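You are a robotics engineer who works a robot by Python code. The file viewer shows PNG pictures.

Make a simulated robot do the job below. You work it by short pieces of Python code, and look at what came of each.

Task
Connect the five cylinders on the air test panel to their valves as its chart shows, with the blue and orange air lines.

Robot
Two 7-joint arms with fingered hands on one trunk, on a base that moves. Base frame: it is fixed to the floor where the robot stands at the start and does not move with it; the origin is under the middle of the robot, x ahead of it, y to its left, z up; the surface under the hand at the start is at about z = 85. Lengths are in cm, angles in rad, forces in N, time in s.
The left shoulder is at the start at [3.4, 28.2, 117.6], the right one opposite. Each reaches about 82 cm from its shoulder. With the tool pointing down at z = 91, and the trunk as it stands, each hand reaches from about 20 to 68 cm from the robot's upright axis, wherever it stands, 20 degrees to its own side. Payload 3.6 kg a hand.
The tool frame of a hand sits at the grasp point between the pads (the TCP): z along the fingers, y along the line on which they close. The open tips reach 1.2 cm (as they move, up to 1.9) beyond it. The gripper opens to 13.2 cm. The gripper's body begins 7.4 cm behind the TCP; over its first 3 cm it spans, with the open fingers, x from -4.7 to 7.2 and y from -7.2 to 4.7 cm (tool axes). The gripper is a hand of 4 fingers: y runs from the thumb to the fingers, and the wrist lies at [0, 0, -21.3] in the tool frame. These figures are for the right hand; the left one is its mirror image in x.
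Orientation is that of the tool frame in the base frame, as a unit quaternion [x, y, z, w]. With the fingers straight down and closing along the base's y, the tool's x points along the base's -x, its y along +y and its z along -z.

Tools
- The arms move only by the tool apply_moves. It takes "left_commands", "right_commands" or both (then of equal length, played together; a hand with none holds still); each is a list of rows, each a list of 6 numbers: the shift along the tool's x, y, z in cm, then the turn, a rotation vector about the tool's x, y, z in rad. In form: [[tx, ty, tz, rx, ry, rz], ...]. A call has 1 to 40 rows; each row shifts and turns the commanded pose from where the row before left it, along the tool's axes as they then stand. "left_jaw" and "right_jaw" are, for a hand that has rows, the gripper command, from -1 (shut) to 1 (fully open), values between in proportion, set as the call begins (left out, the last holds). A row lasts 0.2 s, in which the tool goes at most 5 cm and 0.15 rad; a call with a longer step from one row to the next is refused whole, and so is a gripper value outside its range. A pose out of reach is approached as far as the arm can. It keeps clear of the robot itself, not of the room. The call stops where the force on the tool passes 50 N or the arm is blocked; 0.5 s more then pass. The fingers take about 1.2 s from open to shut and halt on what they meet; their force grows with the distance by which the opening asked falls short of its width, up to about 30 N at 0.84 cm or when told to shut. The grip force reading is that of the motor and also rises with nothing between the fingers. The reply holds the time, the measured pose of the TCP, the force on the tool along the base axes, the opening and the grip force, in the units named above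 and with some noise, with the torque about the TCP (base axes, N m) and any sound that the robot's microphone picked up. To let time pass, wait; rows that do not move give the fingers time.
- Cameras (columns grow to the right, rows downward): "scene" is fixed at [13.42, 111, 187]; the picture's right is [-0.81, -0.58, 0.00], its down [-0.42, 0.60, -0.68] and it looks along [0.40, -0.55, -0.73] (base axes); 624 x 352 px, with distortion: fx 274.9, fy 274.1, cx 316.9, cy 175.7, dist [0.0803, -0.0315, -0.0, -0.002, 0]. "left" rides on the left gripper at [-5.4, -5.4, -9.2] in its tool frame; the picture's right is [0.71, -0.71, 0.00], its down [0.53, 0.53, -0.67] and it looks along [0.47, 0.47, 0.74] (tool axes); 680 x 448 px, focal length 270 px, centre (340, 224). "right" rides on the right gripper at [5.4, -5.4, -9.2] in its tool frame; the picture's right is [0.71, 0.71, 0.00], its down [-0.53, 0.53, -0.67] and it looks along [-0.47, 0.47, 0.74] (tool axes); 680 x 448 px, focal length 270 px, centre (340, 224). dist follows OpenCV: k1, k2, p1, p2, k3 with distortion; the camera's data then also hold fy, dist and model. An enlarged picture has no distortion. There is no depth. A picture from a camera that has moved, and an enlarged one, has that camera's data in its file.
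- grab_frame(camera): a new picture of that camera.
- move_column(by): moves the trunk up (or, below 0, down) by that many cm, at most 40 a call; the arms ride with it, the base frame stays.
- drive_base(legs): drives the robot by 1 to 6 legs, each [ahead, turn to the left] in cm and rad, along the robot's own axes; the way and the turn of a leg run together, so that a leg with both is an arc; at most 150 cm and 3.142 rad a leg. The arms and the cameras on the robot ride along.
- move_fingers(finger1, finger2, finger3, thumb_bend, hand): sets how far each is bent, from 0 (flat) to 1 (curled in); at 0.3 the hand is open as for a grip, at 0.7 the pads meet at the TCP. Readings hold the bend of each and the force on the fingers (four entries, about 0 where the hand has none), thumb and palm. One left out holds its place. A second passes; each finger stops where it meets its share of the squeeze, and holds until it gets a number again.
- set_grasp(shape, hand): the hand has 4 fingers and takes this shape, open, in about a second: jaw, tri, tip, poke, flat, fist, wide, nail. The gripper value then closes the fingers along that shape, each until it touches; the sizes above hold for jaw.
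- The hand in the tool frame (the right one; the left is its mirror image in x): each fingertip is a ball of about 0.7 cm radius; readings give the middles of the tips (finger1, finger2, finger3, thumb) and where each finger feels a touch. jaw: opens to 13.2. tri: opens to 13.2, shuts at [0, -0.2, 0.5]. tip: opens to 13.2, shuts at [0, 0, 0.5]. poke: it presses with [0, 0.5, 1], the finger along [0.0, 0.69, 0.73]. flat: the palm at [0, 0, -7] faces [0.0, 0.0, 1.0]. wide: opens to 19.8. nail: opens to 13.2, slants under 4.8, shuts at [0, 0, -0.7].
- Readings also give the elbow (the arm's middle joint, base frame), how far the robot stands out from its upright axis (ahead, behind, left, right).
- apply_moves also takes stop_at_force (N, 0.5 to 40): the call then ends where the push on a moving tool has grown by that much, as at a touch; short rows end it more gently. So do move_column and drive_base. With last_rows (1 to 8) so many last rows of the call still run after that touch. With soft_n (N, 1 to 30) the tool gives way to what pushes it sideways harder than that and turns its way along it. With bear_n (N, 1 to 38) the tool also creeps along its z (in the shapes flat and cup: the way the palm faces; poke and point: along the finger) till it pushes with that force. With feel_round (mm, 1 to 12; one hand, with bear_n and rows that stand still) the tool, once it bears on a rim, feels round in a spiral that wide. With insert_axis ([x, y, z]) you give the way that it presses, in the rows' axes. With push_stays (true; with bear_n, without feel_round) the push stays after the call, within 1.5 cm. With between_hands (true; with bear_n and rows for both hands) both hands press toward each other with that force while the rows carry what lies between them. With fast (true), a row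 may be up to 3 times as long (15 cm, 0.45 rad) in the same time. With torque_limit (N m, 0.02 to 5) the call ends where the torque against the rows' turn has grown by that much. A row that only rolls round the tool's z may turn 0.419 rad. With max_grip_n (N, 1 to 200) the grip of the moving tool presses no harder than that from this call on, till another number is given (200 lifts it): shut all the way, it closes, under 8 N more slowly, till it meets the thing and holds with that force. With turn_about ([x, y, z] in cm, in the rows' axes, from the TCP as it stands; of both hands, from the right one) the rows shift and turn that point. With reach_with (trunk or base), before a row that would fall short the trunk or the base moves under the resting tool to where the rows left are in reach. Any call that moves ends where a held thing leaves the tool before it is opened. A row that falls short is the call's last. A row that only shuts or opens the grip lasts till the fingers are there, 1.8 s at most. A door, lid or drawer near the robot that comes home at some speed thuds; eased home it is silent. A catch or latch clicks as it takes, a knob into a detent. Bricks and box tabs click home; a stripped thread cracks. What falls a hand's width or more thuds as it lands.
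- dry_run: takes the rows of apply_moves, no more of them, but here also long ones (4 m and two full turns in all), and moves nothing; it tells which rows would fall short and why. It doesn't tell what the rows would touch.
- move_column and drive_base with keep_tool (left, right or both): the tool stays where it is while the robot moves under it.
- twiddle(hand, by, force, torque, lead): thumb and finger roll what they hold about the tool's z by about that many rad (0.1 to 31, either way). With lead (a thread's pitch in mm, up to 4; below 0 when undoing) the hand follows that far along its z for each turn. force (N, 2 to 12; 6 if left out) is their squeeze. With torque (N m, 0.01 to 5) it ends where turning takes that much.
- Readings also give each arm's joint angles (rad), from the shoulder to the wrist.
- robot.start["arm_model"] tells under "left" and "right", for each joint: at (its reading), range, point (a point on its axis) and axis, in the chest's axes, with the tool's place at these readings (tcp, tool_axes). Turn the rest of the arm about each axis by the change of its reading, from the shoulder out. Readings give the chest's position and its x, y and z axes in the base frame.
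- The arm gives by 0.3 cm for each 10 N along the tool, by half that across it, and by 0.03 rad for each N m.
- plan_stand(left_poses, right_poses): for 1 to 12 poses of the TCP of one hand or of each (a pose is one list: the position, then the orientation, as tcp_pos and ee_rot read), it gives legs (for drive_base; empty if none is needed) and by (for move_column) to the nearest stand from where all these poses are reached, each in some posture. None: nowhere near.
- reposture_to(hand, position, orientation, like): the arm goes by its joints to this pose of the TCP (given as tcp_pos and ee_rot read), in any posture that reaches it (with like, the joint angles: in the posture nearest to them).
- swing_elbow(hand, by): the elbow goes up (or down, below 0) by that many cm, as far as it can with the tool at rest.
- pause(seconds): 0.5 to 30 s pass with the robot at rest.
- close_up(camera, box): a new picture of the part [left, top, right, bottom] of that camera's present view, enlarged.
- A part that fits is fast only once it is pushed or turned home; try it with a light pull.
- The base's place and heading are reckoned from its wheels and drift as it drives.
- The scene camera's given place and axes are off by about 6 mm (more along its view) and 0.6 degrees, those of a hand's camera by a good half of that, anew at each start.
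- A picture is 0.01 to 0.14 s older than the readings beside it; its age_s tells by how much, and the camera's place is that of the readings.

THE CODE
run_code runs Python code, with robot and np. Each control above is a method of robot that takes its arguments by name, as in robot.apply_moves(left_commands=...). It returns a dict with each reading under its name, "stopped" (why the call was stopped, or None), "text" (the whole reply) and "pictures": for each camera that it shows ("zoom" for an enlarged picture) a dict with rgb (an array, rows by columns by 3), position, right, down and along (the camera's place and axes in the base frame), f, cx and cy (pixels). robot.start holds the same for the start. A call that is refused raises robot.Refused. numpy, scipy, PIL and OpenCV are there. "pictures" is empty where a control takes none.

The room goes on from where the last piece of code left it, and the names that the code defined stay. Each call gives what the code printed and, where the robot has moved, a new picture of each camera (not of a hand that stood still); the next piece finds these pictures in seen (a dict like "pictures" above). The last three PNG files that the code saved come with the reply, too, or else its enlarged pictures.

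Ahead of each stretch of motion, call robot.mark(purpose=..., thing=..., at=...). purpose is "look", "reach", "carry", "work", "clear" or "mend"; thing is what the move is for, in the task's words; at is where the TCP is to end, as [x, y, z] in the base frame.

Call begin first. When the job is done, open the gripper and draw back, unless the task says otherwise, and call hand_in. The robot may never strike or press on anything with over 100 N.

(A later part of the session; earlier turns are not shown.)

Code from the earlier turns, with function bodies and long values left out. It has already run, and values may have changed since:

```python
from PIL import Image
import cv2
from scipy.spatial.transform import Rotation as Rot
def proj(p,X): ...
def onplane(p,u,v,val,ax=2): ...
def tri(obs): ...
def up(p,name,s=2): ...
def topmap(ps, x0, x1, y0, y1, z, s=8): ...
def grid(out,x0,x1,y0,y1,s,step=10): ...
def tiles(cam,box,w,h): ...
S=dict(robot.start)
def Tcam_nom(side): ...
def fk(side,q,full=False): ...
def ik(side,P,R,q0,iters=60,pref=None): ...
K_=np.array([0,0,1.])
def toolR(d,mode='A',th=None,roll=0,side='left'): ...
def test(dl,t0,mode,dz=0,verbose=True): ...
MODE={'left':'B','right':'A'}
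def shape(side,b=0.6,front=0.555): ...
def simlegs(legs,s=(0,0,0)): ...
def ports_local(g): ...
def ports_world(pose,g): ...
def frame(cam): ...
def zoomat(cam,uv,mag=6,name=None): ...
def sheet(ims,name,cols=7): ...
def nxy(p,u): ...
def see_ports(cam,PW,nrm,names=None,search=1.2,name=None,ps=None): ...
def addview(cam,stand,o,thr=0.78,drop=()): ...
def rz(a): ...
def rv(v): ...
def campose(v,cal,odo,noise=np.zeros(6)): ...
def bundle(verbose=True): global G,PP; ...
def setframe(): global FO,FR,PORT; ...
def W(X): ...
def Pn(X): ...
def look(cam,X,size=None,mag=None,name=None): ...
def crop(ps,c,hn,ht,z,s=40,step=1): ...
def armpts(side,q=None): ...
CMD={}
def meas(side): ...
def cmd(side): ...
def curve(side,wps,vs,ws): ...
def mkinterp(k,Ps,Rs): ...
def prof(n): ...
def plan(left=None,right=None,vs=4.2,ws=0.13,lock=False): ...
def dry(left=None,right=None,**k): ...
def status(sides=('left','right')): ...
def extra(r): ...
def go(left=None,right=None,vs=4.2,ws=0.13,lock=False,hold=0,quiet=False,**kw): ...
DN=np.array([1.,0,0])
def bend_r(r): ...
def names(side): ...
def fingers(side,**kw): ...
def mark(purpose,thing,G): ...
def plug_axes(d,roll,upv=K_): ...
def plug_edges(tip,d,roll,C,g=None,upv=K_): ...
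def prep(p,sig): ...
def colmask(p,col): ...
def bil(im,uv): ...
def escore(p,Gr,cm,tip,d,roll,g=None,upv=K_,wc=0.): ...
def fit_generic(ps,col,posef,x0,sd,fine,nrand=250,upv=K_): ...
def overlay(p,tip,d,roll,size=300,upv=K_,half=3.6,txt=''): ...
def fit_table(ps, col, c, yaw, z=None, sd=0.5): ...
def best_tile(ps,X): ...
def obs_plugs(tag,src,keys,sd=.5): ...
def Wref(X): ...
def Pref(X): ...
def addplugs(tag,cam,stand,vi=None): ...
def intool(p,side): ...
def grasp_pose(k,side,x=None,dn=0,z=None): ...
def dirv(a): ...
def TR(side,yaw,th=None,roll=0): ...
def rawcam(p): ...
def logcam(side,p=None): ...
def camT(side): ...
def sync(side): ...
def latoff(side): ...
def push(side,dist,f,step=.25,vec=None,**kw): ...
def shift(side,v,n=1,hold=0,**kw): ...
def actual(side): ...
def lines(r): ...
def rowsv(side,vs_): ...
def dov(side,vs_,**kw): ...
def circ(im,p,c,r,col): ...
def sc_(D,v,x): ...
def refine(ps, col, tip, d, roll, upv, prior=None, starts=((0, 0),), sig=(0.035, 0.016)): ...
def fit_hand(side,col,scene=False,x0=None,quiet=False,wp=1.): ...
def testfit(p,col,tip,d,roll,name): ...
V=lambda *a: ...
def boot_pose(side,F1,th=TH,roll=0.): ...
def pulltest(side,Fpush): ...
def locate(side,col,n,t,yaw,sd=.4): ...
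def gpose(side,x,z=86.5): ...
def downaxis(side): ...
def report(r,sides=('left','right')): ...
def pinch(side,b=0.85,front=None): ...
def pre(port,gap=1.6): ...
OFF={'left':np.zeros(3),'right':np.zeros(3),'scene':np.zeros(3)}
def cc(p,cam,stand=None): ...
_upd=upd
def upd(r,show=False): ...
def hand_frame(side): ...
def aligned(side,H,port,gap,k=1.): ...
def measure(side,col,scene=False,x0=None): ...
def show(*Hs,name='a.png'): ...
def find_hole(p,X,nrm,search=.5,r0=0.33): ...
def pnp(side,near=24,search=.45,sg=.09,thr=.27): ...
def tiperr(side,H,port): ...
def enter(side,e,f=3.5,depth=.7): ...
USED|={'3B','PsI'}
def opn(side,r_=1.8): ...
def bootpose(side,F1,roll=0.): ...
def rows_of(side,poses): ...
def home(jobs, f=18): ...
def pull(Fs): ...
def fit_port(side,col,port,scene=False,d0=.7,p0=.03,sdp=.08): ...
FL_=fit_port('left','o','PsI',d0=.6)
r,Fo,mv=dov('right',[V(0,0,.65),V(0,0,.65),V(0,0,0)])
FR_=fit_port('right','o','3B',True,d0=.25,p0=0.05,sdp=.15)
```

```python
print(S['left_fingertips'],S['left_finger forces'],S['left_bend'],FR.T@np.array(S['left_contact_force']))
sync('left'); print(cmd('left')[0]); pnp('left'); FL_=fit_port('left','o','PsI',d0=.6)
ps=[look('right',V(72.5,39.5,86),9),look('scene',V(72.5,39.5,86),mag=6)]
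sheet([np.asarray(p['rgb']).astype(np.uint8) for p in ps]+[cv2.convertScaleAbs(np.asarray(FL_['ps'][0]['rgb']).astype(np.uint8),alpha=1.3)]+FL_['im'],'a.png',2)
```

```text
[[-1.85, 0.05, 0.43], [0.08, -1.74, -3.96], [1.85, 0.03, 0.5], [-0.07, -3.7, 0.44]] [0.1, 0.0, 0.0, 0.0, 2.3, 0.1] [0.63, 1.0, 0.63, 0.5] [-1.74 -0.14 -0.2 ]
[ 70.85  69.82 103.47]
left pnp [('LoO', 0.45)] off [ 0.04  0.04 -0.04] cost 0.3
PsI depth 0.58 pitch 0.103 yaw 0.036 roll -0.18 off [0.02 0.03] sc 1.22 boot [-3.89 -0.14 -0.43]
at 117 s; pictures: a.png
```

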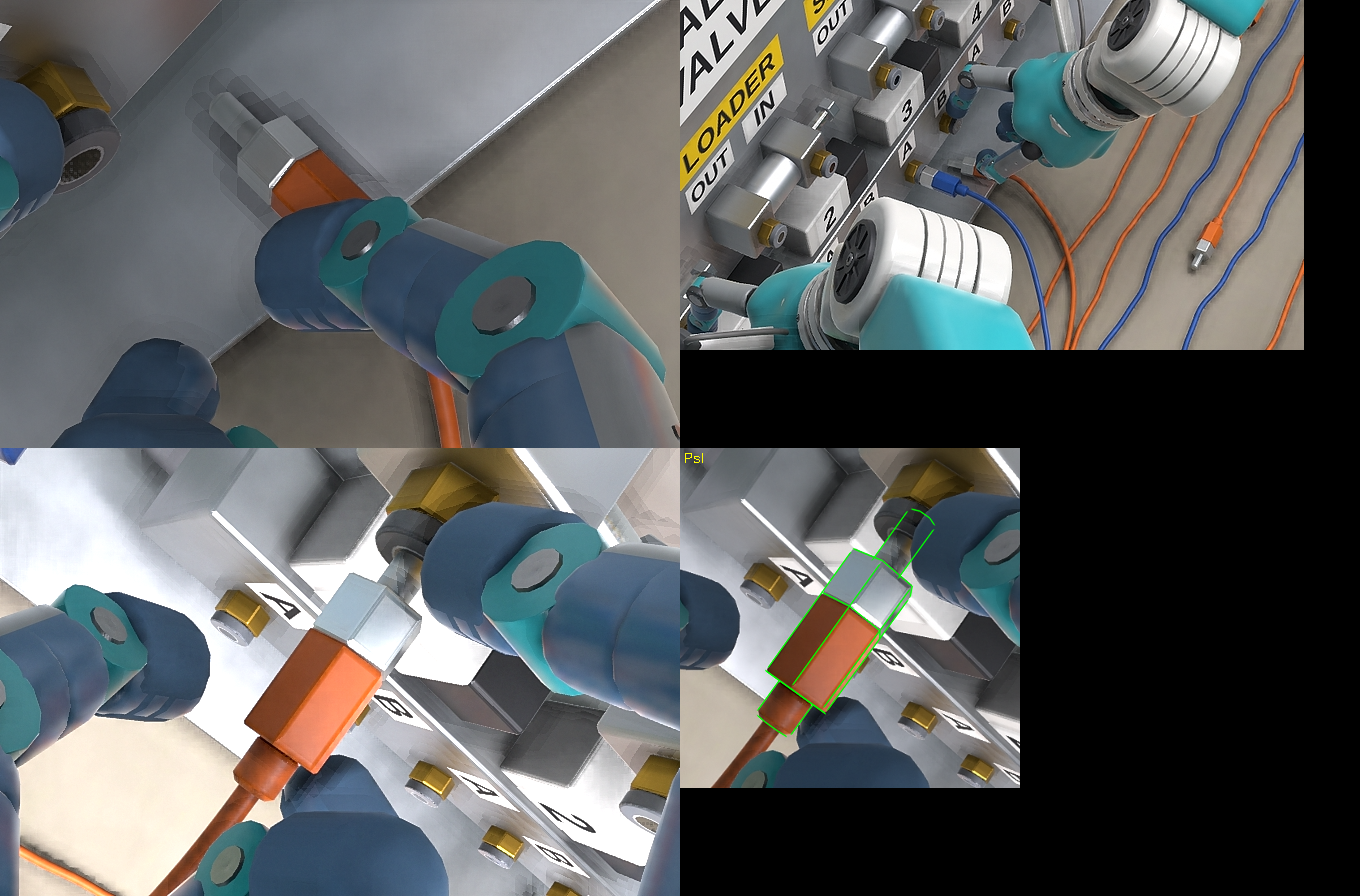

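```python
RF=3.7
def bootpose(side,F1,roll=0.,th=np.radians(43)):
    d=F1['d']; c=F1['tip']-d*4.5; up=Rot.from_rotvec(DN*roll).apply(K_)
    return c+DN*.03-.14*up-OFF[side],TR(side,0,th=th,roll=roll)
def pinch(side,b=0.85,front=None):
    (a,c),fr,_=names(side); kw={a:b,c:b}
    if front: kw[fr]=bend_r(front)
    r=upd(robot.move_fingers(hand=side,**{k:float(v) for k,v in kw.items()})); ft=np.array(r[side+'_fingertips']); i=[0,2] if MODE[side]=='A' else [3,1]
    ff=r[side+'_finger forces']; f2=[ff[0],ff[2]] if MODE[side]=='A' else [ff[4],ff[1]]; tc=r.get(side+'_touch') or [None]*4
    print(side,'pinch tips',ft[i].tolist(),'ff',ff,'touch',[t for t in tc if t is not None],'F',FR.T@np.array(r[side+'_contact_force']),lines(r))
    zt=np.mean([tc[j][2] for j in i]) if all(tc[j] is not None for j in i) else None
    return dict(r=r,f=min(f2),z=zt,tipz=ft[i,2].mean(),gap=abs(ft[i[0],0 if MODE[side]=='A' else 1]-ft[i[1],0 if MODE[side]=='A' else 1])/2)
def home(side,F1,port,f=20):
    ax=PORT[port]-(F1['tip']-F1['d']*4.5); adv=1.27-F1['depth']+.62-.12
    r,Fo,mv=dov(side,[V(.06,ax[1]/2,ax[2]/2)]*2+[V(adv/6,0,0)]*6,stop_at_force=f); print('  ',r.get(side+'_touch')); return r,Fo
g,R=bootpose('left',FL_); print(g)
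mark('mend','orange air line into PRESS IN',g)
r=go([(cmd('left')[0]+V(-.2,-.05,.45),None),(g,R)],None,vs=.6,ws=.07,hold=1,quiet=True); print(actual('left')[0])
k=pinch('left',front=RF)
if k['f']>5 and 0<k['z']<.75:
    mark('work','orange air line into PRESS IN',PORT['PsI']-DN*3.1)
    r,Fo=home('left',FL_,'PsI'); pnp('left'); FL_=fit_port('left','o','PsI',d0=1.2); show(FL_)
```

```text
[ 70.6   69.62 103.99]
  >> left joints allow a turn about the tool's z of: [4.712, -1.745]
[ 70.63  69.54 103.99]
left pinch tips [[-0.94, 0.02, 0.1], [0.84, -0.06, 0.06]] ff [12.0, 0.0, 8.3, 0.0, 0.0, 0.1] touch [[-0.64, -0.28, 0.59], [0.38, -0.06, 0.07]] F [0.68 1.82 0.6 ] 
left moved [0.51 0.31 0.35] F [-19.26   3.06  -2.2 ] ff [25.9, 0.0, 11.7, 0.0, 0.0, 0.1] | 
   [[-0.68, -0.41, 0.47], None, [0.39, -0.15, 0.29], None]
left pnp [('LoO', 0.87)] off [-0.08 -0.01 -0.02] cost 0.4
PsI depth 0.87 pitch -0.064 yaw -0.008 roll -0.19 off [ 0.03 -0.03] sc 0.85 boot [-3.62  0.07  0.26]
at 122 s; pictures: scene, left, a.png
```

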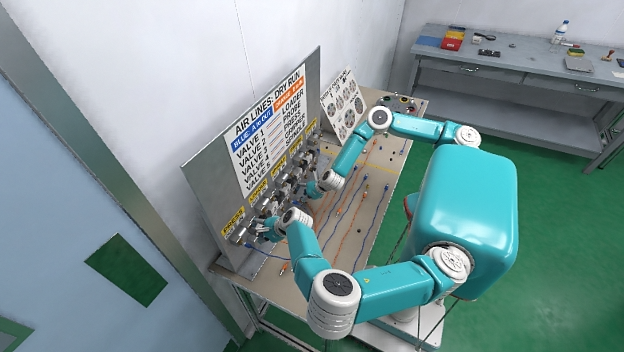

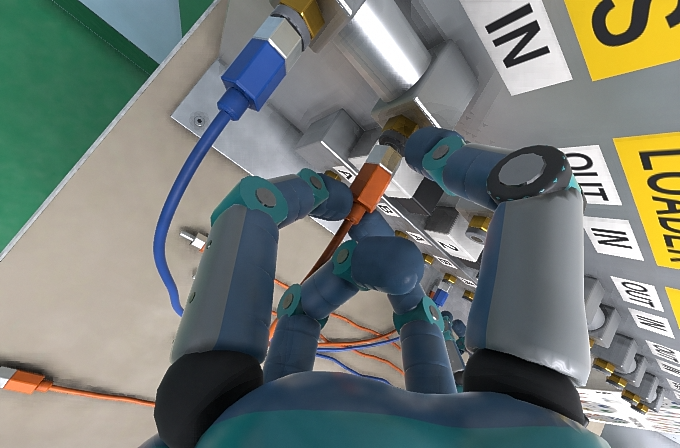

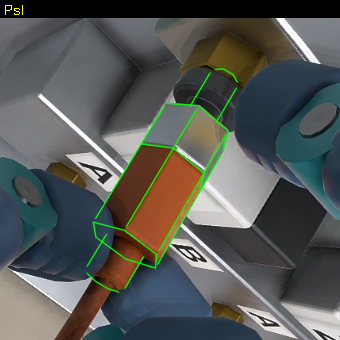

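```python
r,Fo,mv=dov('left',[V(0,.05,-.15),V(0,.05,-.15),V(0,0,0),V(0,0,0)],stop_at_force=8); print(r.get('left_touch'))
if 'snap' not in r['text']:
    r,Fo,mv=dov('left',[V(.1,0,0)]*3+[V(0,0,0)],stop_at_force=9); print(r.get('left_touch'))
pnp('left'); FL_=fit_port('left','o','PsI',d0=1.1); show(FL_)
```

```text
left moved [ 0.33 -0.06 -0.31] F [-11.78   1.81  -0.61] ff [20.3, 0.0, 11.4, 0.1, 0.0, 0.1] | heard: snap
[[-0.68, -0.38, 0.5], None, [0.35, -0.18, 0.3], None]
left pnp [('LoO', 0.84)] off [ 0.03 -0.01  0.03] cost 0.1
PsI depth 1.31 pitch 0.001 yaw -0.006 roll -0.18 off [-0.02 -0.02] sc 0.90 boot [-3.19  0.01 -0.03]
at 123 s; pictures: scene, left, a.png
```

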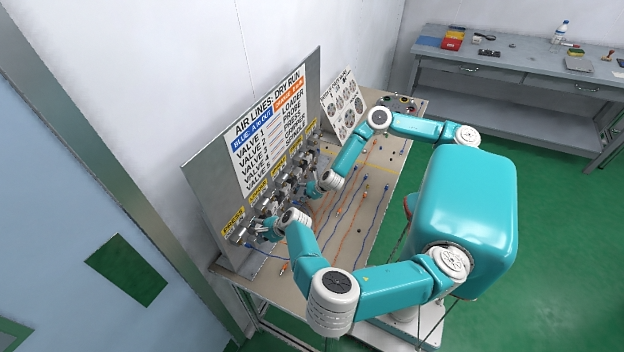

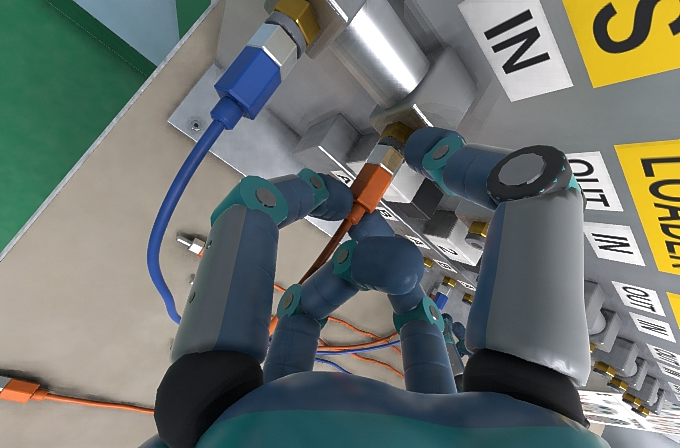

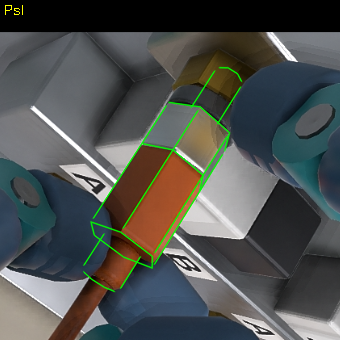

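```python
def pulltest(side,Fpush):
    back=.05*max(0,-Fpush)+.36
    r,F,mv=dov(side,[V(-back/2,0,0)]*2+[V(0,0,0)]*2); return F[0]
mark('work','orange air line in PRESS IN (light pull)',PORT['PsI']-DN*3.4)
print('pull',pulltest('left',Fo[0]))
mark('clear','orange air line in PRESS IN',PORT['PsI']-DN*3.4)
opn('left',1.8)
USED-={'3B'}
sync('right'); pnp('right')
ps=[look('right',V(72.8,39.7,86),8),look('scene',V(72.8,39.7,86),mag=6)]
def fit_free(ps,col,c,yaw,pitch=0,sd=(.6,.6,.2,.15,.08)):
    def posef(x):
        d=np.array([np.cos(x[4])*np.cos(x[3]),np.cos(x[4])*np.sin(x[3]),np.sin(x[4])]); return x[:3]+2.27*d,d,x[5]
    x,sc=fit_generic(ps,col,posef,[*c,yaw,pitch,0],[*sd,.2],[.06,.06,.06,.03,.03,.1],nrand=900)
    (tip,d,ro),sc=refine(ps,col,*posef(x),K_,None,starts=((0,0),(.08,0),(-.08,0)))
    print('free plug: c',tip-2.27*d,'yaw %.3f pitch %.3f roll %.2f sc %.2f'%(np.arctan2(d[1],d[0]),np.arcsin(d[2]),ro,sc))
    return dict(tip=tip,d=d,c=tip-2.27*d,sc=sc,im=[overlay(q,tip,d,ro,size=340,half=3.5) for q in ps])
c0=onplane(ps[0],300,180,86.3); print(c0)
FP=fit_free(ps,'o',c0,0.); show(FP)
```

```text
left moved [-0.11  0.01  0.13] F [ 4.37 -0.   -1.93] ff [7.8, 0.1, 7.5, 0.0, 0.1, 0.0] | 
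pull 4.370125040864303
right pnp [('4A', 0.83), ('3B', 0.77)] off [ 0.09  0.06 -0.  ] cost 0.7
[73.81 39.74 86.3 ]
free plug: c [73.78 39.62 86.27] yaw 0.102 pitch 0.019 roll -0.05 sc 1.18
at 125 s; pictures: scene, left, a.png
```

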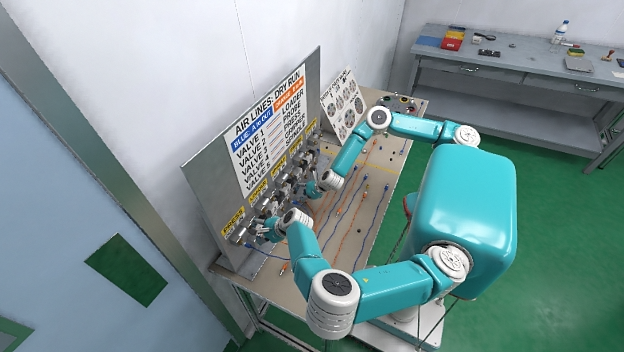

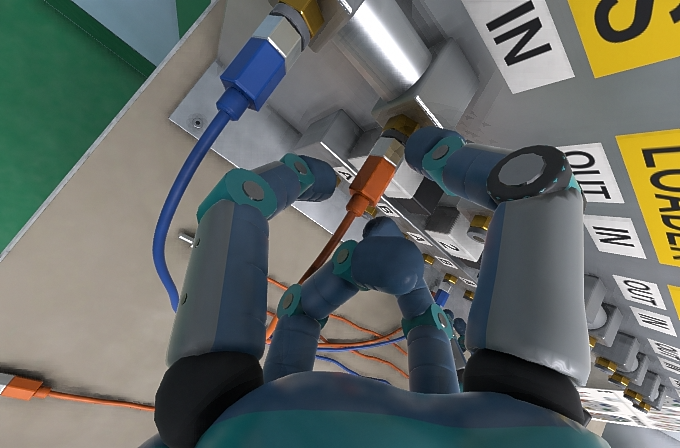

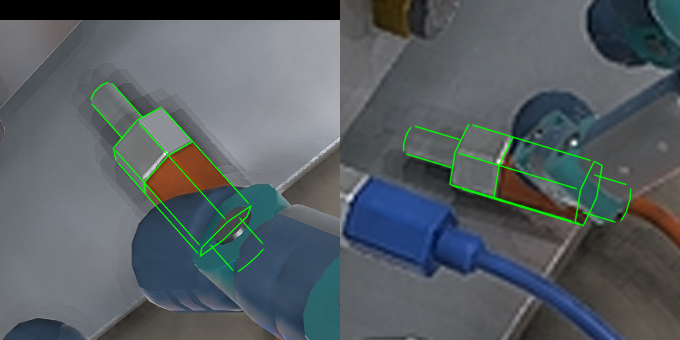

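```python
th2=np.radians(54); dP=dirv(.1); gP=FP['c']-dP*(3.55-2.27); RP=toolR(dP,'A',th=th2)
mark('mend','orange air line (fallen right plug)',gP)
g,R=cmd('right')
r=go(None,[(g+V(-1.2,-.2,0),None),(gP-dP*3.2+V(0,0,2.6),RP)],vs=1.6,ws=.09,quiet=True)
fingers('right',finger1=bend_r(1.75),finger3=bend_r(1.75),thumb_bend=bend_r(2.8))
r=go(None,[(gP-dP*1.2+V(0,0,1.1),RP),(gP+V(0,0,.75),RP)],vs=1.0,stop_at_force=4)
sync('right'); print(cmd('right')[0],gP); ps=[look('right',FP['c'],8)]
x,sc,pose=fit_table(ps,'o',FP['c'][:2],.1,z=86.27,sd=.3); print(x,sc); sheet([overlay(ps[0],*pose,size=340)],'a.png')
```

```text
>> right joints allow a turn about the tool's z of: [4.887, -1.047]
right [0.63, 1.0, 0.63, 0.57] [[1.78, 0.01, 0.58], [-0.03, -1.69, -3.84], [-1.8, -0.03, 0.46], [-0.04, -2.93, 0.36]] [0.0, 0.0, 0.0, 0.1, 0.0, 0.0] F [0.89 1.18 0.1 ] None
  >> right joints allow a turn about the tool's z of: [4.712, -1.047]
right G [72.34 39.46 87.08] err [-0.17 -0.03  0.06] rot [-0.005, 0.002, -0.005] F [0.62 0.71 0.  ] q [1.663, 0.246, -2.025, 1.463, 0.564, -1.028, -1.009] ff [0.0, 0.0, 0.0, 0.1, 0.0, 0.0] bend [0.63, 1.0, 0.63, 0.57]
[72.37 39.44 87.09] [72.51 39.49 86.27]
[73.63 39.59  0.11] 1.0991363021248166
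at 129 s; pictures: scene, right, a.png
```

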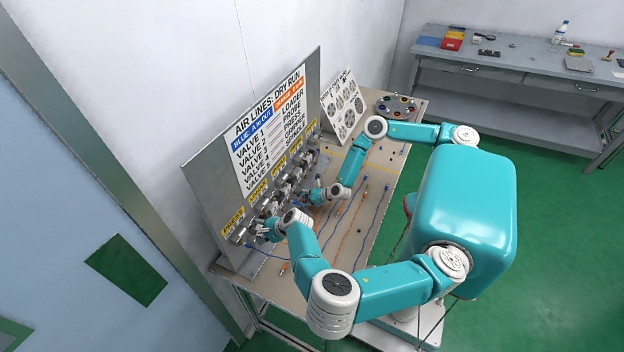

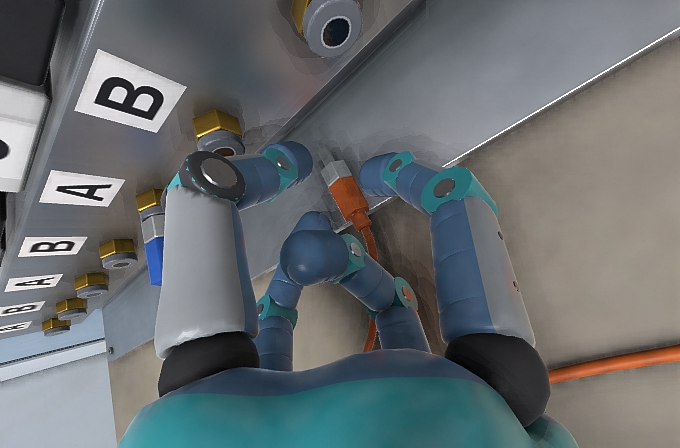

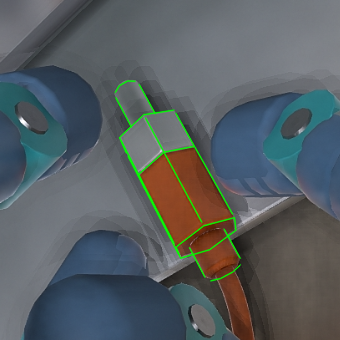

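```python
def settle(sides,target=4.,tol=1.6,tries=2):
    # small height corrections till each hand bears about target N on the table
    for it in range(tries):
        mv={}
        for s in sides:
            F=(FR.T@np.array(S.get(s+'_mean force') or S[s+'_contact_force']))[2]
            if abs(F-target)>tol: mv[s]=(F-target)/19.-(.06 if F<.8 else 0)
        if not mv: return
        a={s+'_commands':rowsv(s,[V(0,0,dz),V(0,0,0),V(0,0,0)]) for s,dz in mv.items()}; r=upd(robot.apply_moves(**a))
        for s,dz in mv.items(): P,Rw=CMD[s]; CMD[s]=(P+V(0,0,dz),Rw)
        print('settle',{s:(round(dz,2),round(float(r[s+'_mean force'][2]),1)) for s,dz in mv.items()})
r=go(None,[(V(72.42,39.46,86.25),None)],vs=.5,hold=2,quiet=True); report(r,['right'])
settle(['right'])
k=pinch('right')
```

```text
>> right joints allow a turn about the tool's z of: [4.712, -1.047]
right [72.58 39.57 86.41] F [ 0.15 -0.13  2.39] [0.9, 0.0, 1.6, 0.0, 0.0, 0.0] [[1.85, -0.03, 0.4], [-0.03, -1.69, -3.84], [-1.8, -0.03, 0.46], [-0.04, -2.93, 0.36]] [[1.68, 0.35, 1.32], None, [-1.67, 0.33, 1.31], None]
Traceback (most recent call last):
  File "code79", line 14, in <module>
    settle(['right'])
    ~~~~~~^^^^^^^^^^^
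  File "code79", line 12, in settle
    print('settle',{s:(round(dz,2),round(float(r[s+'_mean force'][2]),1)) for s,dz in mv.items()})
                                               ~^^^^^^^^^^^^^^^^^
KeyError: 'right_mean force'
at 131 s; pictures: scene, right
```

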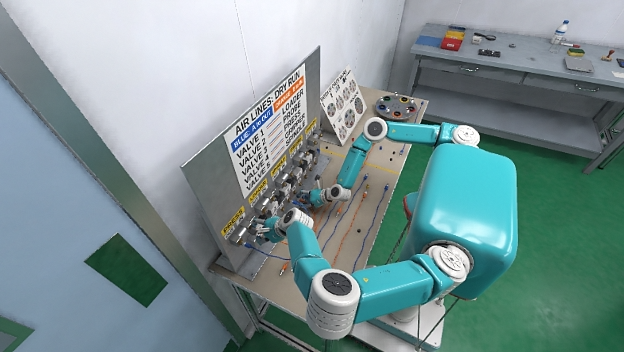

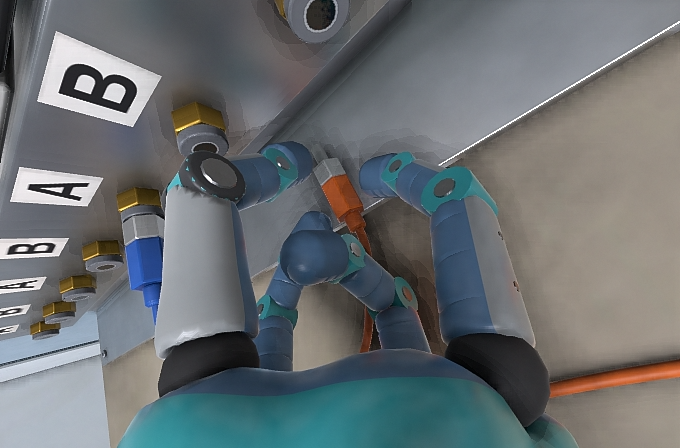

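```python
def upd(r,show=False):
    for s in('left','right'):
        OFF[s]=np.zeros(3)
        for k in('_mean force','_touch'): S.pop(s+k,None)
    return _upd(r,show)
def Fz(s): return FR.T@np.array(S.get(s+'_mean force') or S[s+'_contact_force'])
def settle(sides,target=4.,tol=1.8,tries=2):
    for it in range(tries):
        mv={}
        for s in sides:
            ff=S[s+'_finger forces']; F=.5*Fz(s)[2]+.5*(ff[0]+ff[2] if MODE[s]=='A' else ff[1]+ff[4])*.85
            if abs(F-target)>tol: mv[s]=(F-target)/19.-(.06 if F<.8 else 0)
        if not mv: return
        r=upd(robot.apply_moves(**{s+'_commands':rowsv(s,[V(0,0,dz)]) for s,dz in mv.items()}))
        for s,dz in mv.items(): P,Rw=CMD[s]; CMD[s]=(P+V(0,0,dz),Rw)
        print('settle',{s:(round(dz,2),round(float(Fz(s)[2]),1)) for s,dz in mv.items()})
print(S['right_contact_force'],S['right_finger forces'])
k=pinch('right')
```

```text
[-1.3, -0.1, 3.7] [0.9, 0.0, 2.8, 0.0, 0.0, 0.0]
right pinch tips [[1.05, 0.03, 0.46], [-1.23, -0.02, 0.47]] ff [3.4, 0.0, 5.5, 0.0, 0.0, 0.0] touch [[0.66, 0.15, 0.6], [-1.01, 0.16, 0.9]] F [-0.73  0.52  2.8 ]
at 132 s; pictures: scene, right
```

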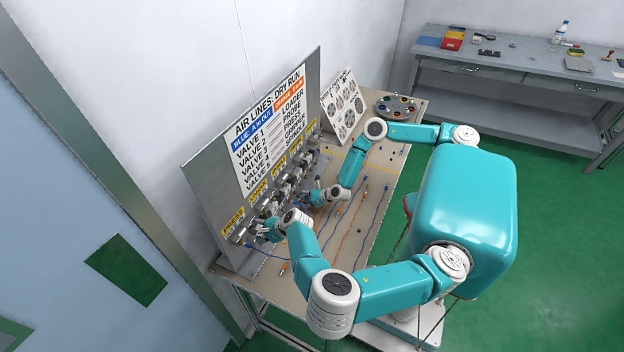

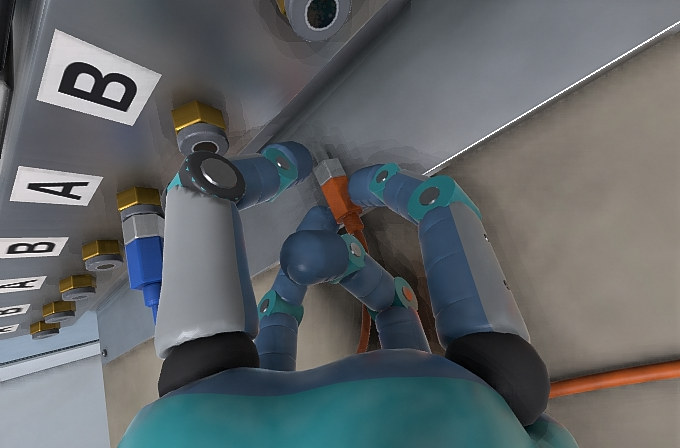

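```python
k=pinch('right',.9)
```

```text
right pinch tips [[0.98, -0.05, 0.4], [-1.21, -0.02, 0.46]] ff [8.9, 0.0, 9.9, 0.1, 0.0, 0.1] touch [[0.72, 0.21, 0.49], [-0.73, 0.17, 0.48]] F [0.71 0.7  2.7 ]
at 133 s; pictures: scene
```

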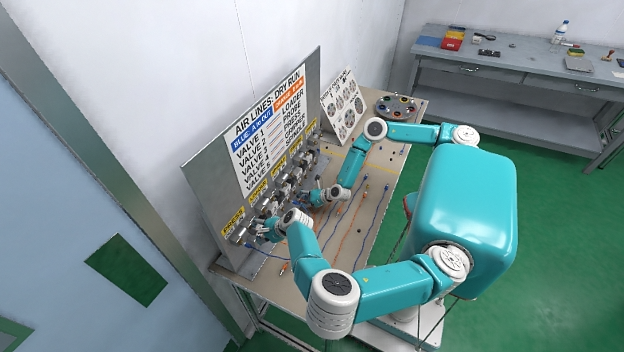

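```python
g,R=cmd('right'); Rr=TR('right',0,th=np.radians(50))
mark('mend','orange air line to valve 3 B',pre('3B'))
r=go(None,[(g+V(-.6,0,.9),None),(V(69.7,39.9,88.8),Rr),(pre('3B',1.4),Rr)],vs=1.8,hold=1,quiet=True); report(r,['right'])
HR=measure('right','o',True,[-.1,-.2,-.15,0]); show(HR)
```

```text
>> right joints allow a turn about the tool's z of: [5.236, -1.222]
right [70.08 40.49 92.39] F [-0.08  0.82 -0.3 ] [6.9, 0.0, 6.9, 0.0, 0.1, 0.0] [[0.98, -0.05, 0.4], [-0.03, -1.69, -3.84], [-1.09, 0.04, 0.37], [-0.04, -2.93, 0.36]] [[0.57, 0.17, 0.49], None, [-0.83, 0.21, 0.53], None]
right pnp [('4A', 0.89), ('3B', 0.89)] off [-0.04  0.1  -0.03] cost 0.6
right in hand [-0.186, -0.108, -0.177, 0.002, -0.042, -0.008] lat exp 0.06 sc 1.29 tip(f,l,u) [ 3.21 -0.14 -0.71] tip [73.31 40.46 92.11] d [ 1.   -0.04 -0.03]
at 135 s; pictures: scene, right, a.png
```

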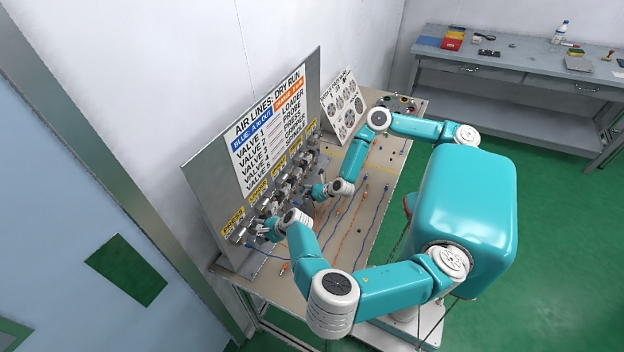

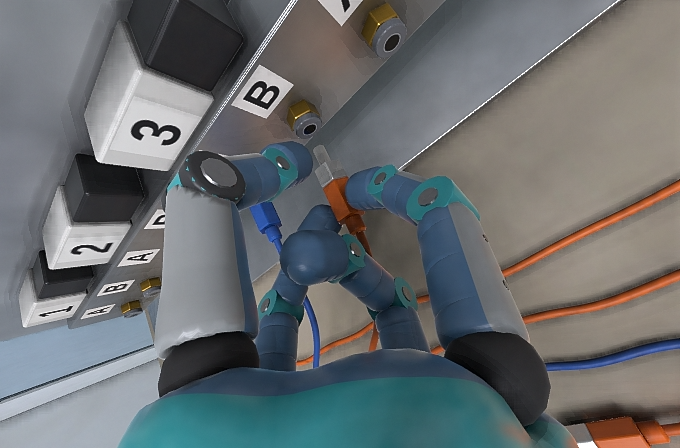

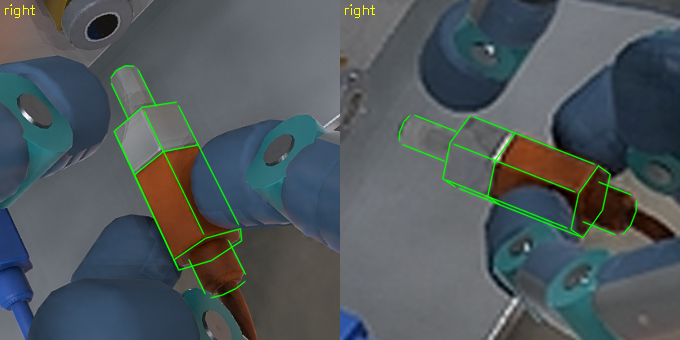

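```python
a=aligned('right',HR,'3B',.45)
r=go(None,[a],vs=.8,ws=.04,hold=1,quiet=True)
HR=measure('right','o',True,HR['x']); e=tiperr('right',HR,'3B'); print(e)
if np.hypot(e[1],e[2])<.3 and HR['sc']>1.0:
    mark('work','orange air line into valve 3 B',PORT['3B']-DN*2.6)
    enter('right',e,f=6,depth=.9); USED|={'3B'}
    pnp('right'); FR_=fit_port('right','o','3B',True,d0=.5); show(HR,FR_)
else: show(HR)
```

```text
>> right joints allow a turn about the tool's z of: [5.061, -1.047]
right pnp [('4A', 0.87)] off [0.01 0.02 0.01] cost 0.0
right in hand [-0.17, -0.217, -0.166, -0.0, -0.046, 0.033] lat exp 0.06 sc 1.36 tip(f,l,u) [ 3.23 -0.12 -0.79] tip [74.07 40.35 91.98] d [ 1.   -0.01  0.01]
[0.43 0.05 0.04]
right moved [ 0.69 -0.14  0.02] F [-0.47 -0.43  0.7 ] ff [0.0, 0.0, 0.0, 0.1, 0.0, 0.0] | stopped in row 7 (right hand): the held thing left the tool; the commanded pose is now the measured one
  depth by travel 0.26 []
right pnp [('4A', 0.84)] off [0.05 0.05 0.03] cost 0.3
3B depth 0.16 pitch 0.240 yaw -0.059 roll 0.68 off [0.08 0.  ] sc 0.70 boot [-4.2   0.34 -1.08]
at 137 s; pictures: scene, right, a.png
```

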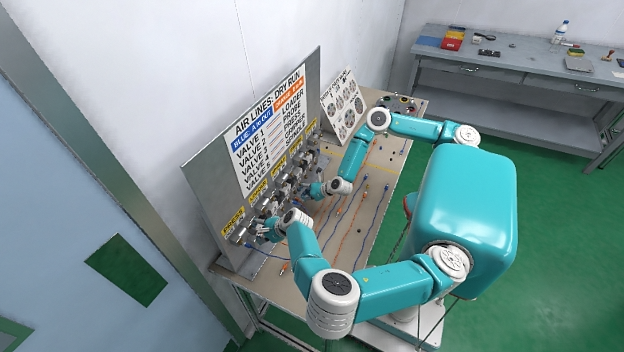

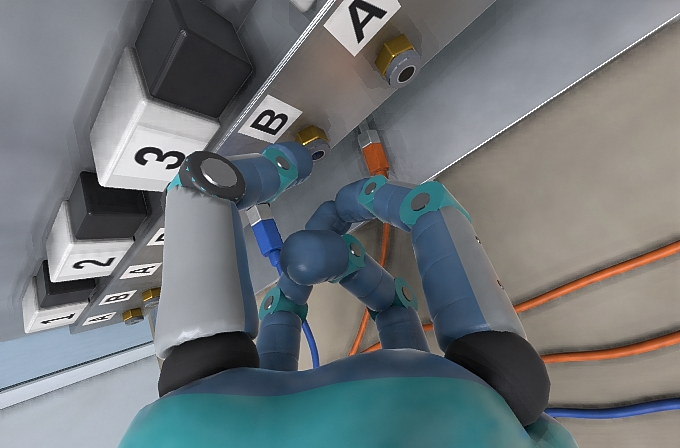

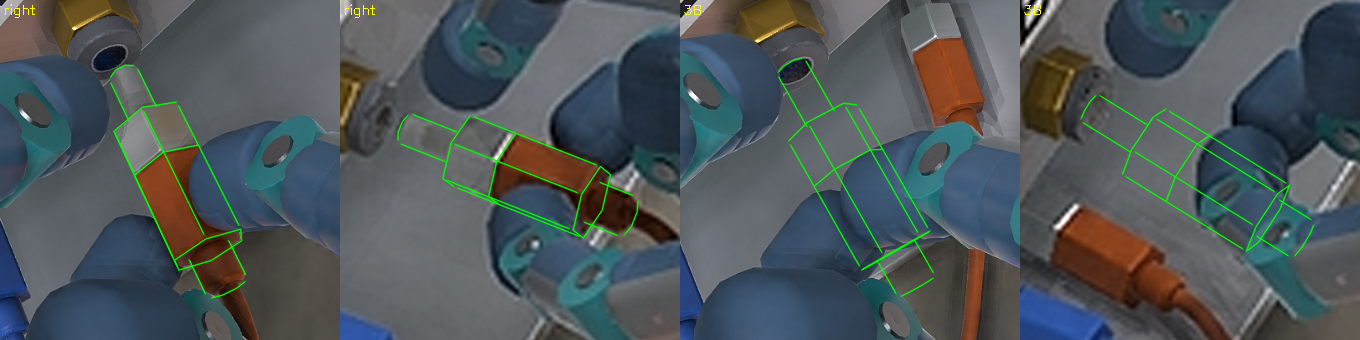

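```python
USED-={'3B'}; sync('right'); pnp('right')
ps=[look('right',V(74,39,86),9),look('scene',V(74,39,86),mag=6)]
f=cc(frame('right'),'right'); c0=onplane(f,371,143,86.6); c1=onplane(f,381,176,86.5); print(c0,c1); yw=np.arctan2(*(c0-c1)[1::-1]); c0[2]=86.27
FP=fit_free(ps,'o',c0,yw,sd=(.4,.4,.1,.1,.04)); sheet(FP['im']+[cv2.resize(np.asarray(look('scene',V(68,45,87),25)['rgb']).astype(np.uint8),(606,340))],'a.png',3)
```

```text
right pnp [('4A', 0.83), ('3B', 0.73)] off [ 0.09  0.05 -0.03] cost 0.7
[76.09 39.3  86.6 ] [73.82 39.83 86.5 ]
free plug: c [75.91 39.55 86.29] yaw -0.166 pitch -0.010 roll -0.02 sc 1.36
at 137 s; pictures: a.png
```

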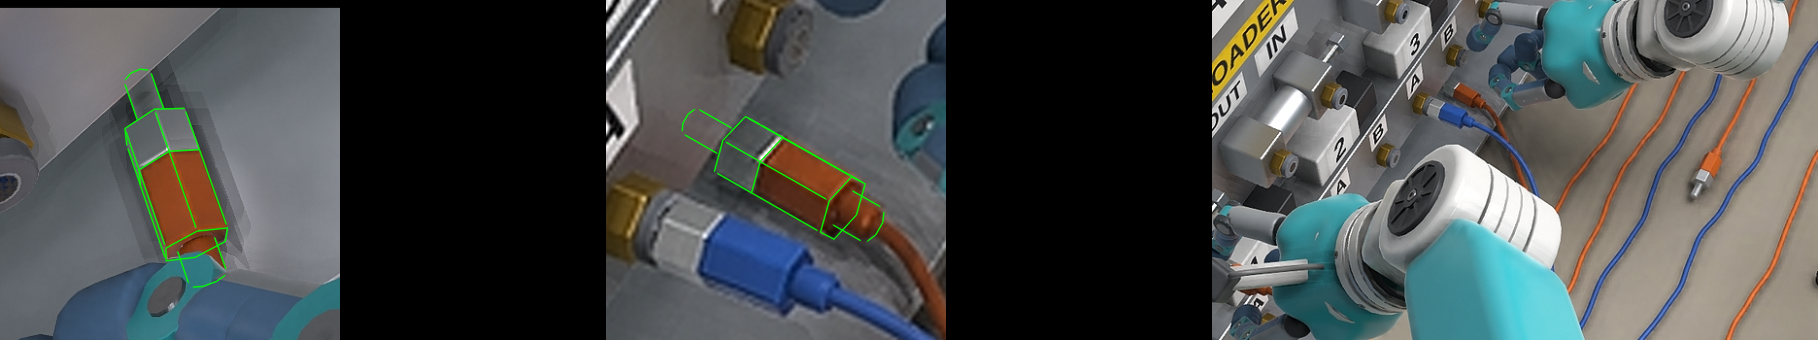

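```python
pa=look('right',V(70,40.5,86),12); pb=look('scene',V(70,41,86),mag=6)
ma=cv2.distanceTransform((colmask(pa,'o')>.5).astype(np.uint8),cv2.DIST_L2,3); mb=cv2.distanceTransform((colmask(pb,'o')>.5).astype(np.uint8),cv2.DIST_L2,3)
tt,zz=np.meshgrid(np.arange(38,45,.03),np.arange(85.2,86.8,.03))
for n_ in(73,72.5,72,71.5,71,70.5,70,69,68,67,66):
    P=np.stack([np.full(tt.size,n_),tt.ravel(),zz.ravel()],1); a=bil(ma,proj(pa,P)); b=bil(mb,proj(pb,P)); s=a*b; i=s.argmax(); j=np.argmax(np.where(np.abs(P[:,2]-86)<.02,b,0))
    print(n_,P[i],'%.1f %.1f'%(a[i],b[i]),'scene only at z=86:',P[j,1].round(2))
sheet([np.asarray(p['rgb']).astype(np.uint8) for p in(pa,pb)],'a.png',2)
```

```text
73 [73.  38.  85.2] 0.0 0.0 scene only at z=86: 39.89
72.5 [72.5 38.  85.2] 0.0 0.0 scene only at z=86: 40.13
72 [72.  38.  85.2] 0.0 0.0 scene only at z=86: 40.52
71.5 [71.5 38.  85.2] 0.0 0.0 scene only at z=86: 40.94
71 [71.   41.36 85.83] 5.6 2.5 scene only at z=86: 41.36
70.5 [70.5  41.69 85.83] 6.0 1.2 scene only at z=86: 41.75
70 [70.   42.08 86.13] 1.4 0.2 scene only at z=86: 38.0
69 [69.   43.16 85.29] 6.5 1.7 scene only at z=86: 43.34
68 [68.  38.  85.2] 0.0 0.0 scene only at z=86: 44.27
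67 [67.  38.  85.2] 0.0 0.0 scene only at z=86: 44.99
66 [66.  38.  85.2] 0.0 0.0 scene only at z=86: 38.0
at 137 s; pictures: a.png
```

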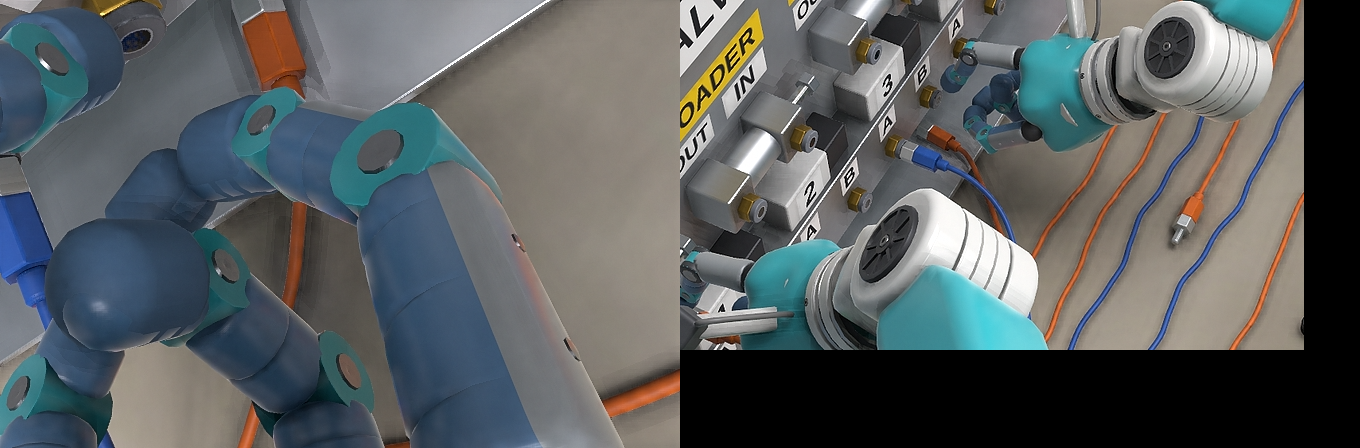

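```python
Rh=toolR(dirv(-.1),'A',th=np.radians(54)); gh=V(70.9,41.42,85.86)
mark('mend','orange air line (fallen right plug)',gh)
sync('right'); g,R=cmd('right')
r=go(None,[(V(69.6,39.9,91.3),None),(V(70.2,39.8,88),Rh)],vs=1.8,quiet=True)
fingers('right',finger1=bend_r(1.8),finger3=bend_r(1.9))
r=go(None,[(gh+V(-.1,0,1.5),Rh),(gh,Rh)],vs=.9,stop_at_force=4); report(r,['right'])
k=pinch('right',.76)
sheet([np.asarray(look('right',gh,10)['rgb']).astype(np.uint8)],'a.png')
```

```text
>> right joints allow a turn about the tool's z of: [4.887, -0.873]
right [0.63, 1.0, 0.62, 0.57] [[1.83, 0.04, 0.51], [-0.03, -1.69, -3.84], [-1.79, -0.08, 0.48], [-0.04, -2.93, 0.36]] [0.0, 0.0, 0.1, 0.0, 0.0, 0.0] F [-0.73  0.52  1.  ] None
  >> right joints allow a turn about the tool's z of: [4.712, -0.698]
right G [70.69 41.59 85.84] err [-0.21  0.17 -0.02] rot [-0.002, 0.001, 0.004] F [-0.49  0.08  0.7 ] q [1.623, 0.087, -1.979, 1.312, 0.693, -1.196, -0.974] ff [0.5, 0.0, 0.2, 0.1, 0.1, 0.0] bend [0.63, 1.0, 0.62, 0.57]
right [70.82 41.56 85.99] F [-0.49  0.08  0.7 ] [0.5, 0.0, 0.2, 0.1, 0.1, 0.0] [[1.83, 0.04, 0.51], [-0.03, -1.69, -3.84], [-2.05, 0.01, 0.58], [-0.04, -2.93, 0.36]] [[1.72, 0.4, 1.3], None, None, None]
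right pinch tips [[0.73, -0.06, 0.29], [-0.7, -0.03, 0.27]] ff [0.1, 0.0, 0.0, 0.0, 0.0, 0.0] touch [] F [-0.07  0.21 -0.2 ]
at 142 s; pictures: scene, right, a.png
```

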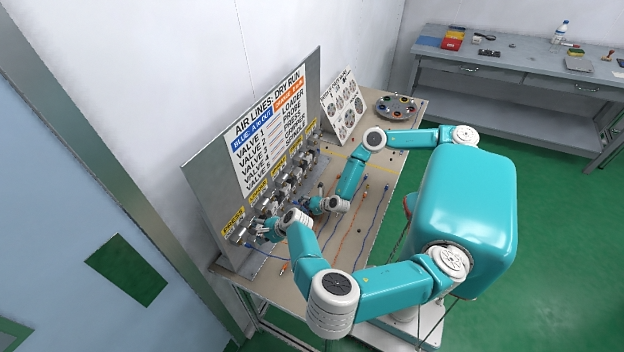

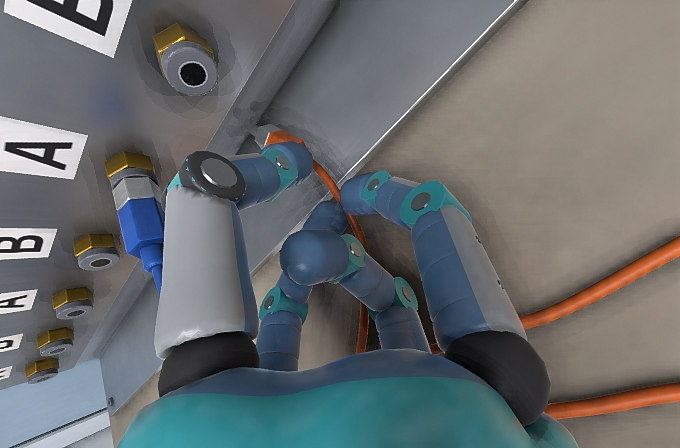

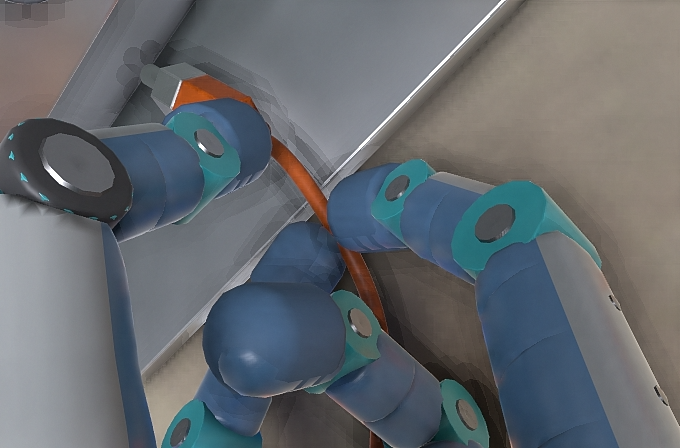

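```python
k=pinch('right',.86)
sheet([np.asarray(look('right',gh,10)['rgb']).astype(np.uint8)],'a.png')
if k['f']>1.5:
    g,R=cmd('right')
    r=go(None,[(g+V(-1,-.3,.5),None),(g+V(-3.9,-1.2,.4),None)],vs=1.2,quiet=True); report(r,['right'])
    sheet([np.asarray(look('right',V(71.5,40.5,86),10)['rgb']).astype(np.uint8),np.asarray(look('scene',V(71.5,40.5,86),mag=6)['rgb']).astype(np.uint8)],'b.png')
```

```text
right pinch tips [[0.54, -0.06, 0.15], [-0.63, -0.02, 0.25]] ff [0.0, 0.0, 0.1, 0.0, 0.1, 0.0] touch [] F [-0.19 -0.58 -0.1 ]
at 143 s; pictures: scene, a.png
```

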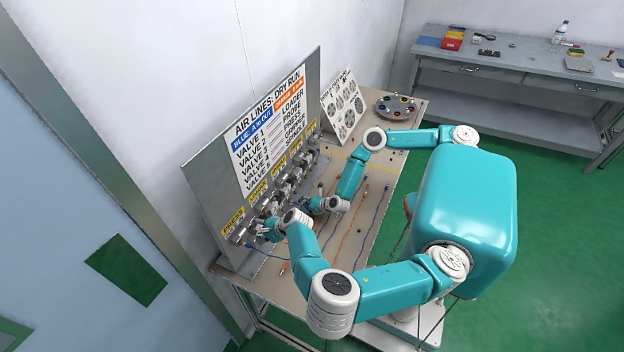

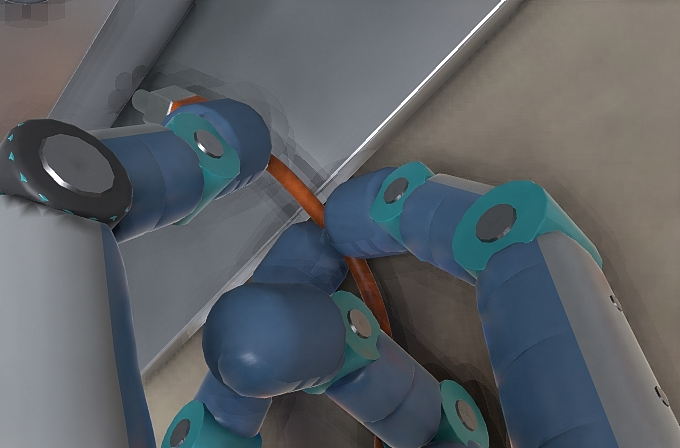

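```python
import inspect
p1=look('right',V(74,40,86.2),12); p2=look('scene',V(72,42,87),mag=6); p3=look('left',V(73,69.8,104.4),12)
Image.fromarray(p1['rgb']).save('a.png');Image.fromarray(p2['rgb']).save('b.png');Image.fromarray(frame('right')['rgb']).save('c.png')
print(cmd('right'),actual('right'),S['right_bend'],S['right_fingertips'],S['right_finger forces'])
print(cmd('left'),S['left_bend'],MODE,OFF)
```

```text
(array([70.9 , 41.42, 85.86]), array([[-0.1 , -0.58,  0.8 ],
       [-1.  ,  0.06, -0.08],
       [ 0.  , -0.81, -0.59]])) (array([70.83, 41.54, 85.99]), array([[-0.09, -0.59,  0.8 ],
       [-1.  ,  0.06, -0.07],
       [-0.  , -0.81, -0.59]])) [0.72, 1.0, 0.72, 0.57] [[0.54, -0.06, 0.15], [-0.03, -1.69, -3.84], [-0.63, -0.02, 0.25], [-0.04, -2.93, 0.36]] [0.0, 0.0, 0.1, 0.0, 0.1, 0.0]
(array([ 70.96,  69.86, 104.12]), array([[ 0.  , -0.73,  0.68],
       [-1.  , -0.  ,  0.  ],
       [ 0.  , -0.68, -0.73]])) [0.63, 1.0, 0.63, 0.51] {'left': 'A', 'right': 'A'} {'left': array([0., 0., 0.]), 'right': array([0., 0., 0.]), 'scene': array([0., 0., 0.])}
at 143 s; pictures: a.png, b.png, c.png
```

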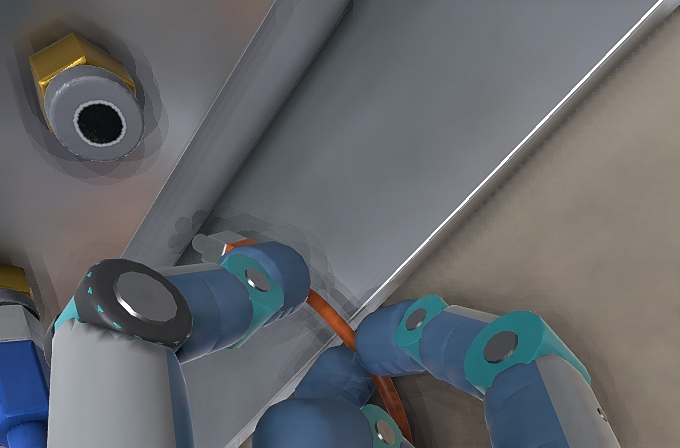

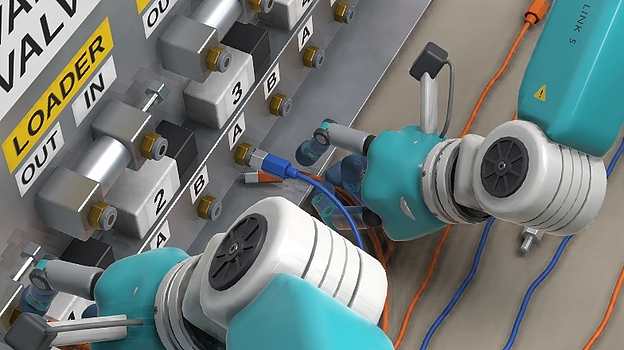

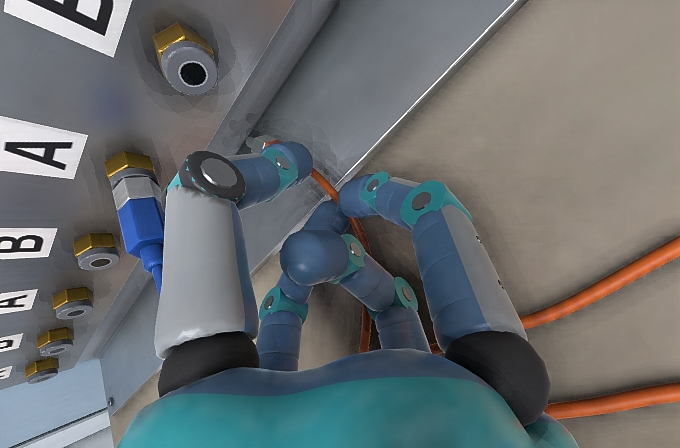

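```python
p1=zoomat('right',(335,200),5); Image.fromarray(p1['rgb']).save('a.png')
p2=zoomat('scene',proj(cc(frame('scene'),'scene'),V(72,41,86.5)),6); 
Image.fromarray(p2['rgb'][100:300,200:440]).resize((960,800),Image.LANCZOS).save('b.png')
print(cc(frame('right'),'right')['position'])
```

```text
[65.68 36.69 96.21]
at 143 s; pictures: a.png, b.png
```

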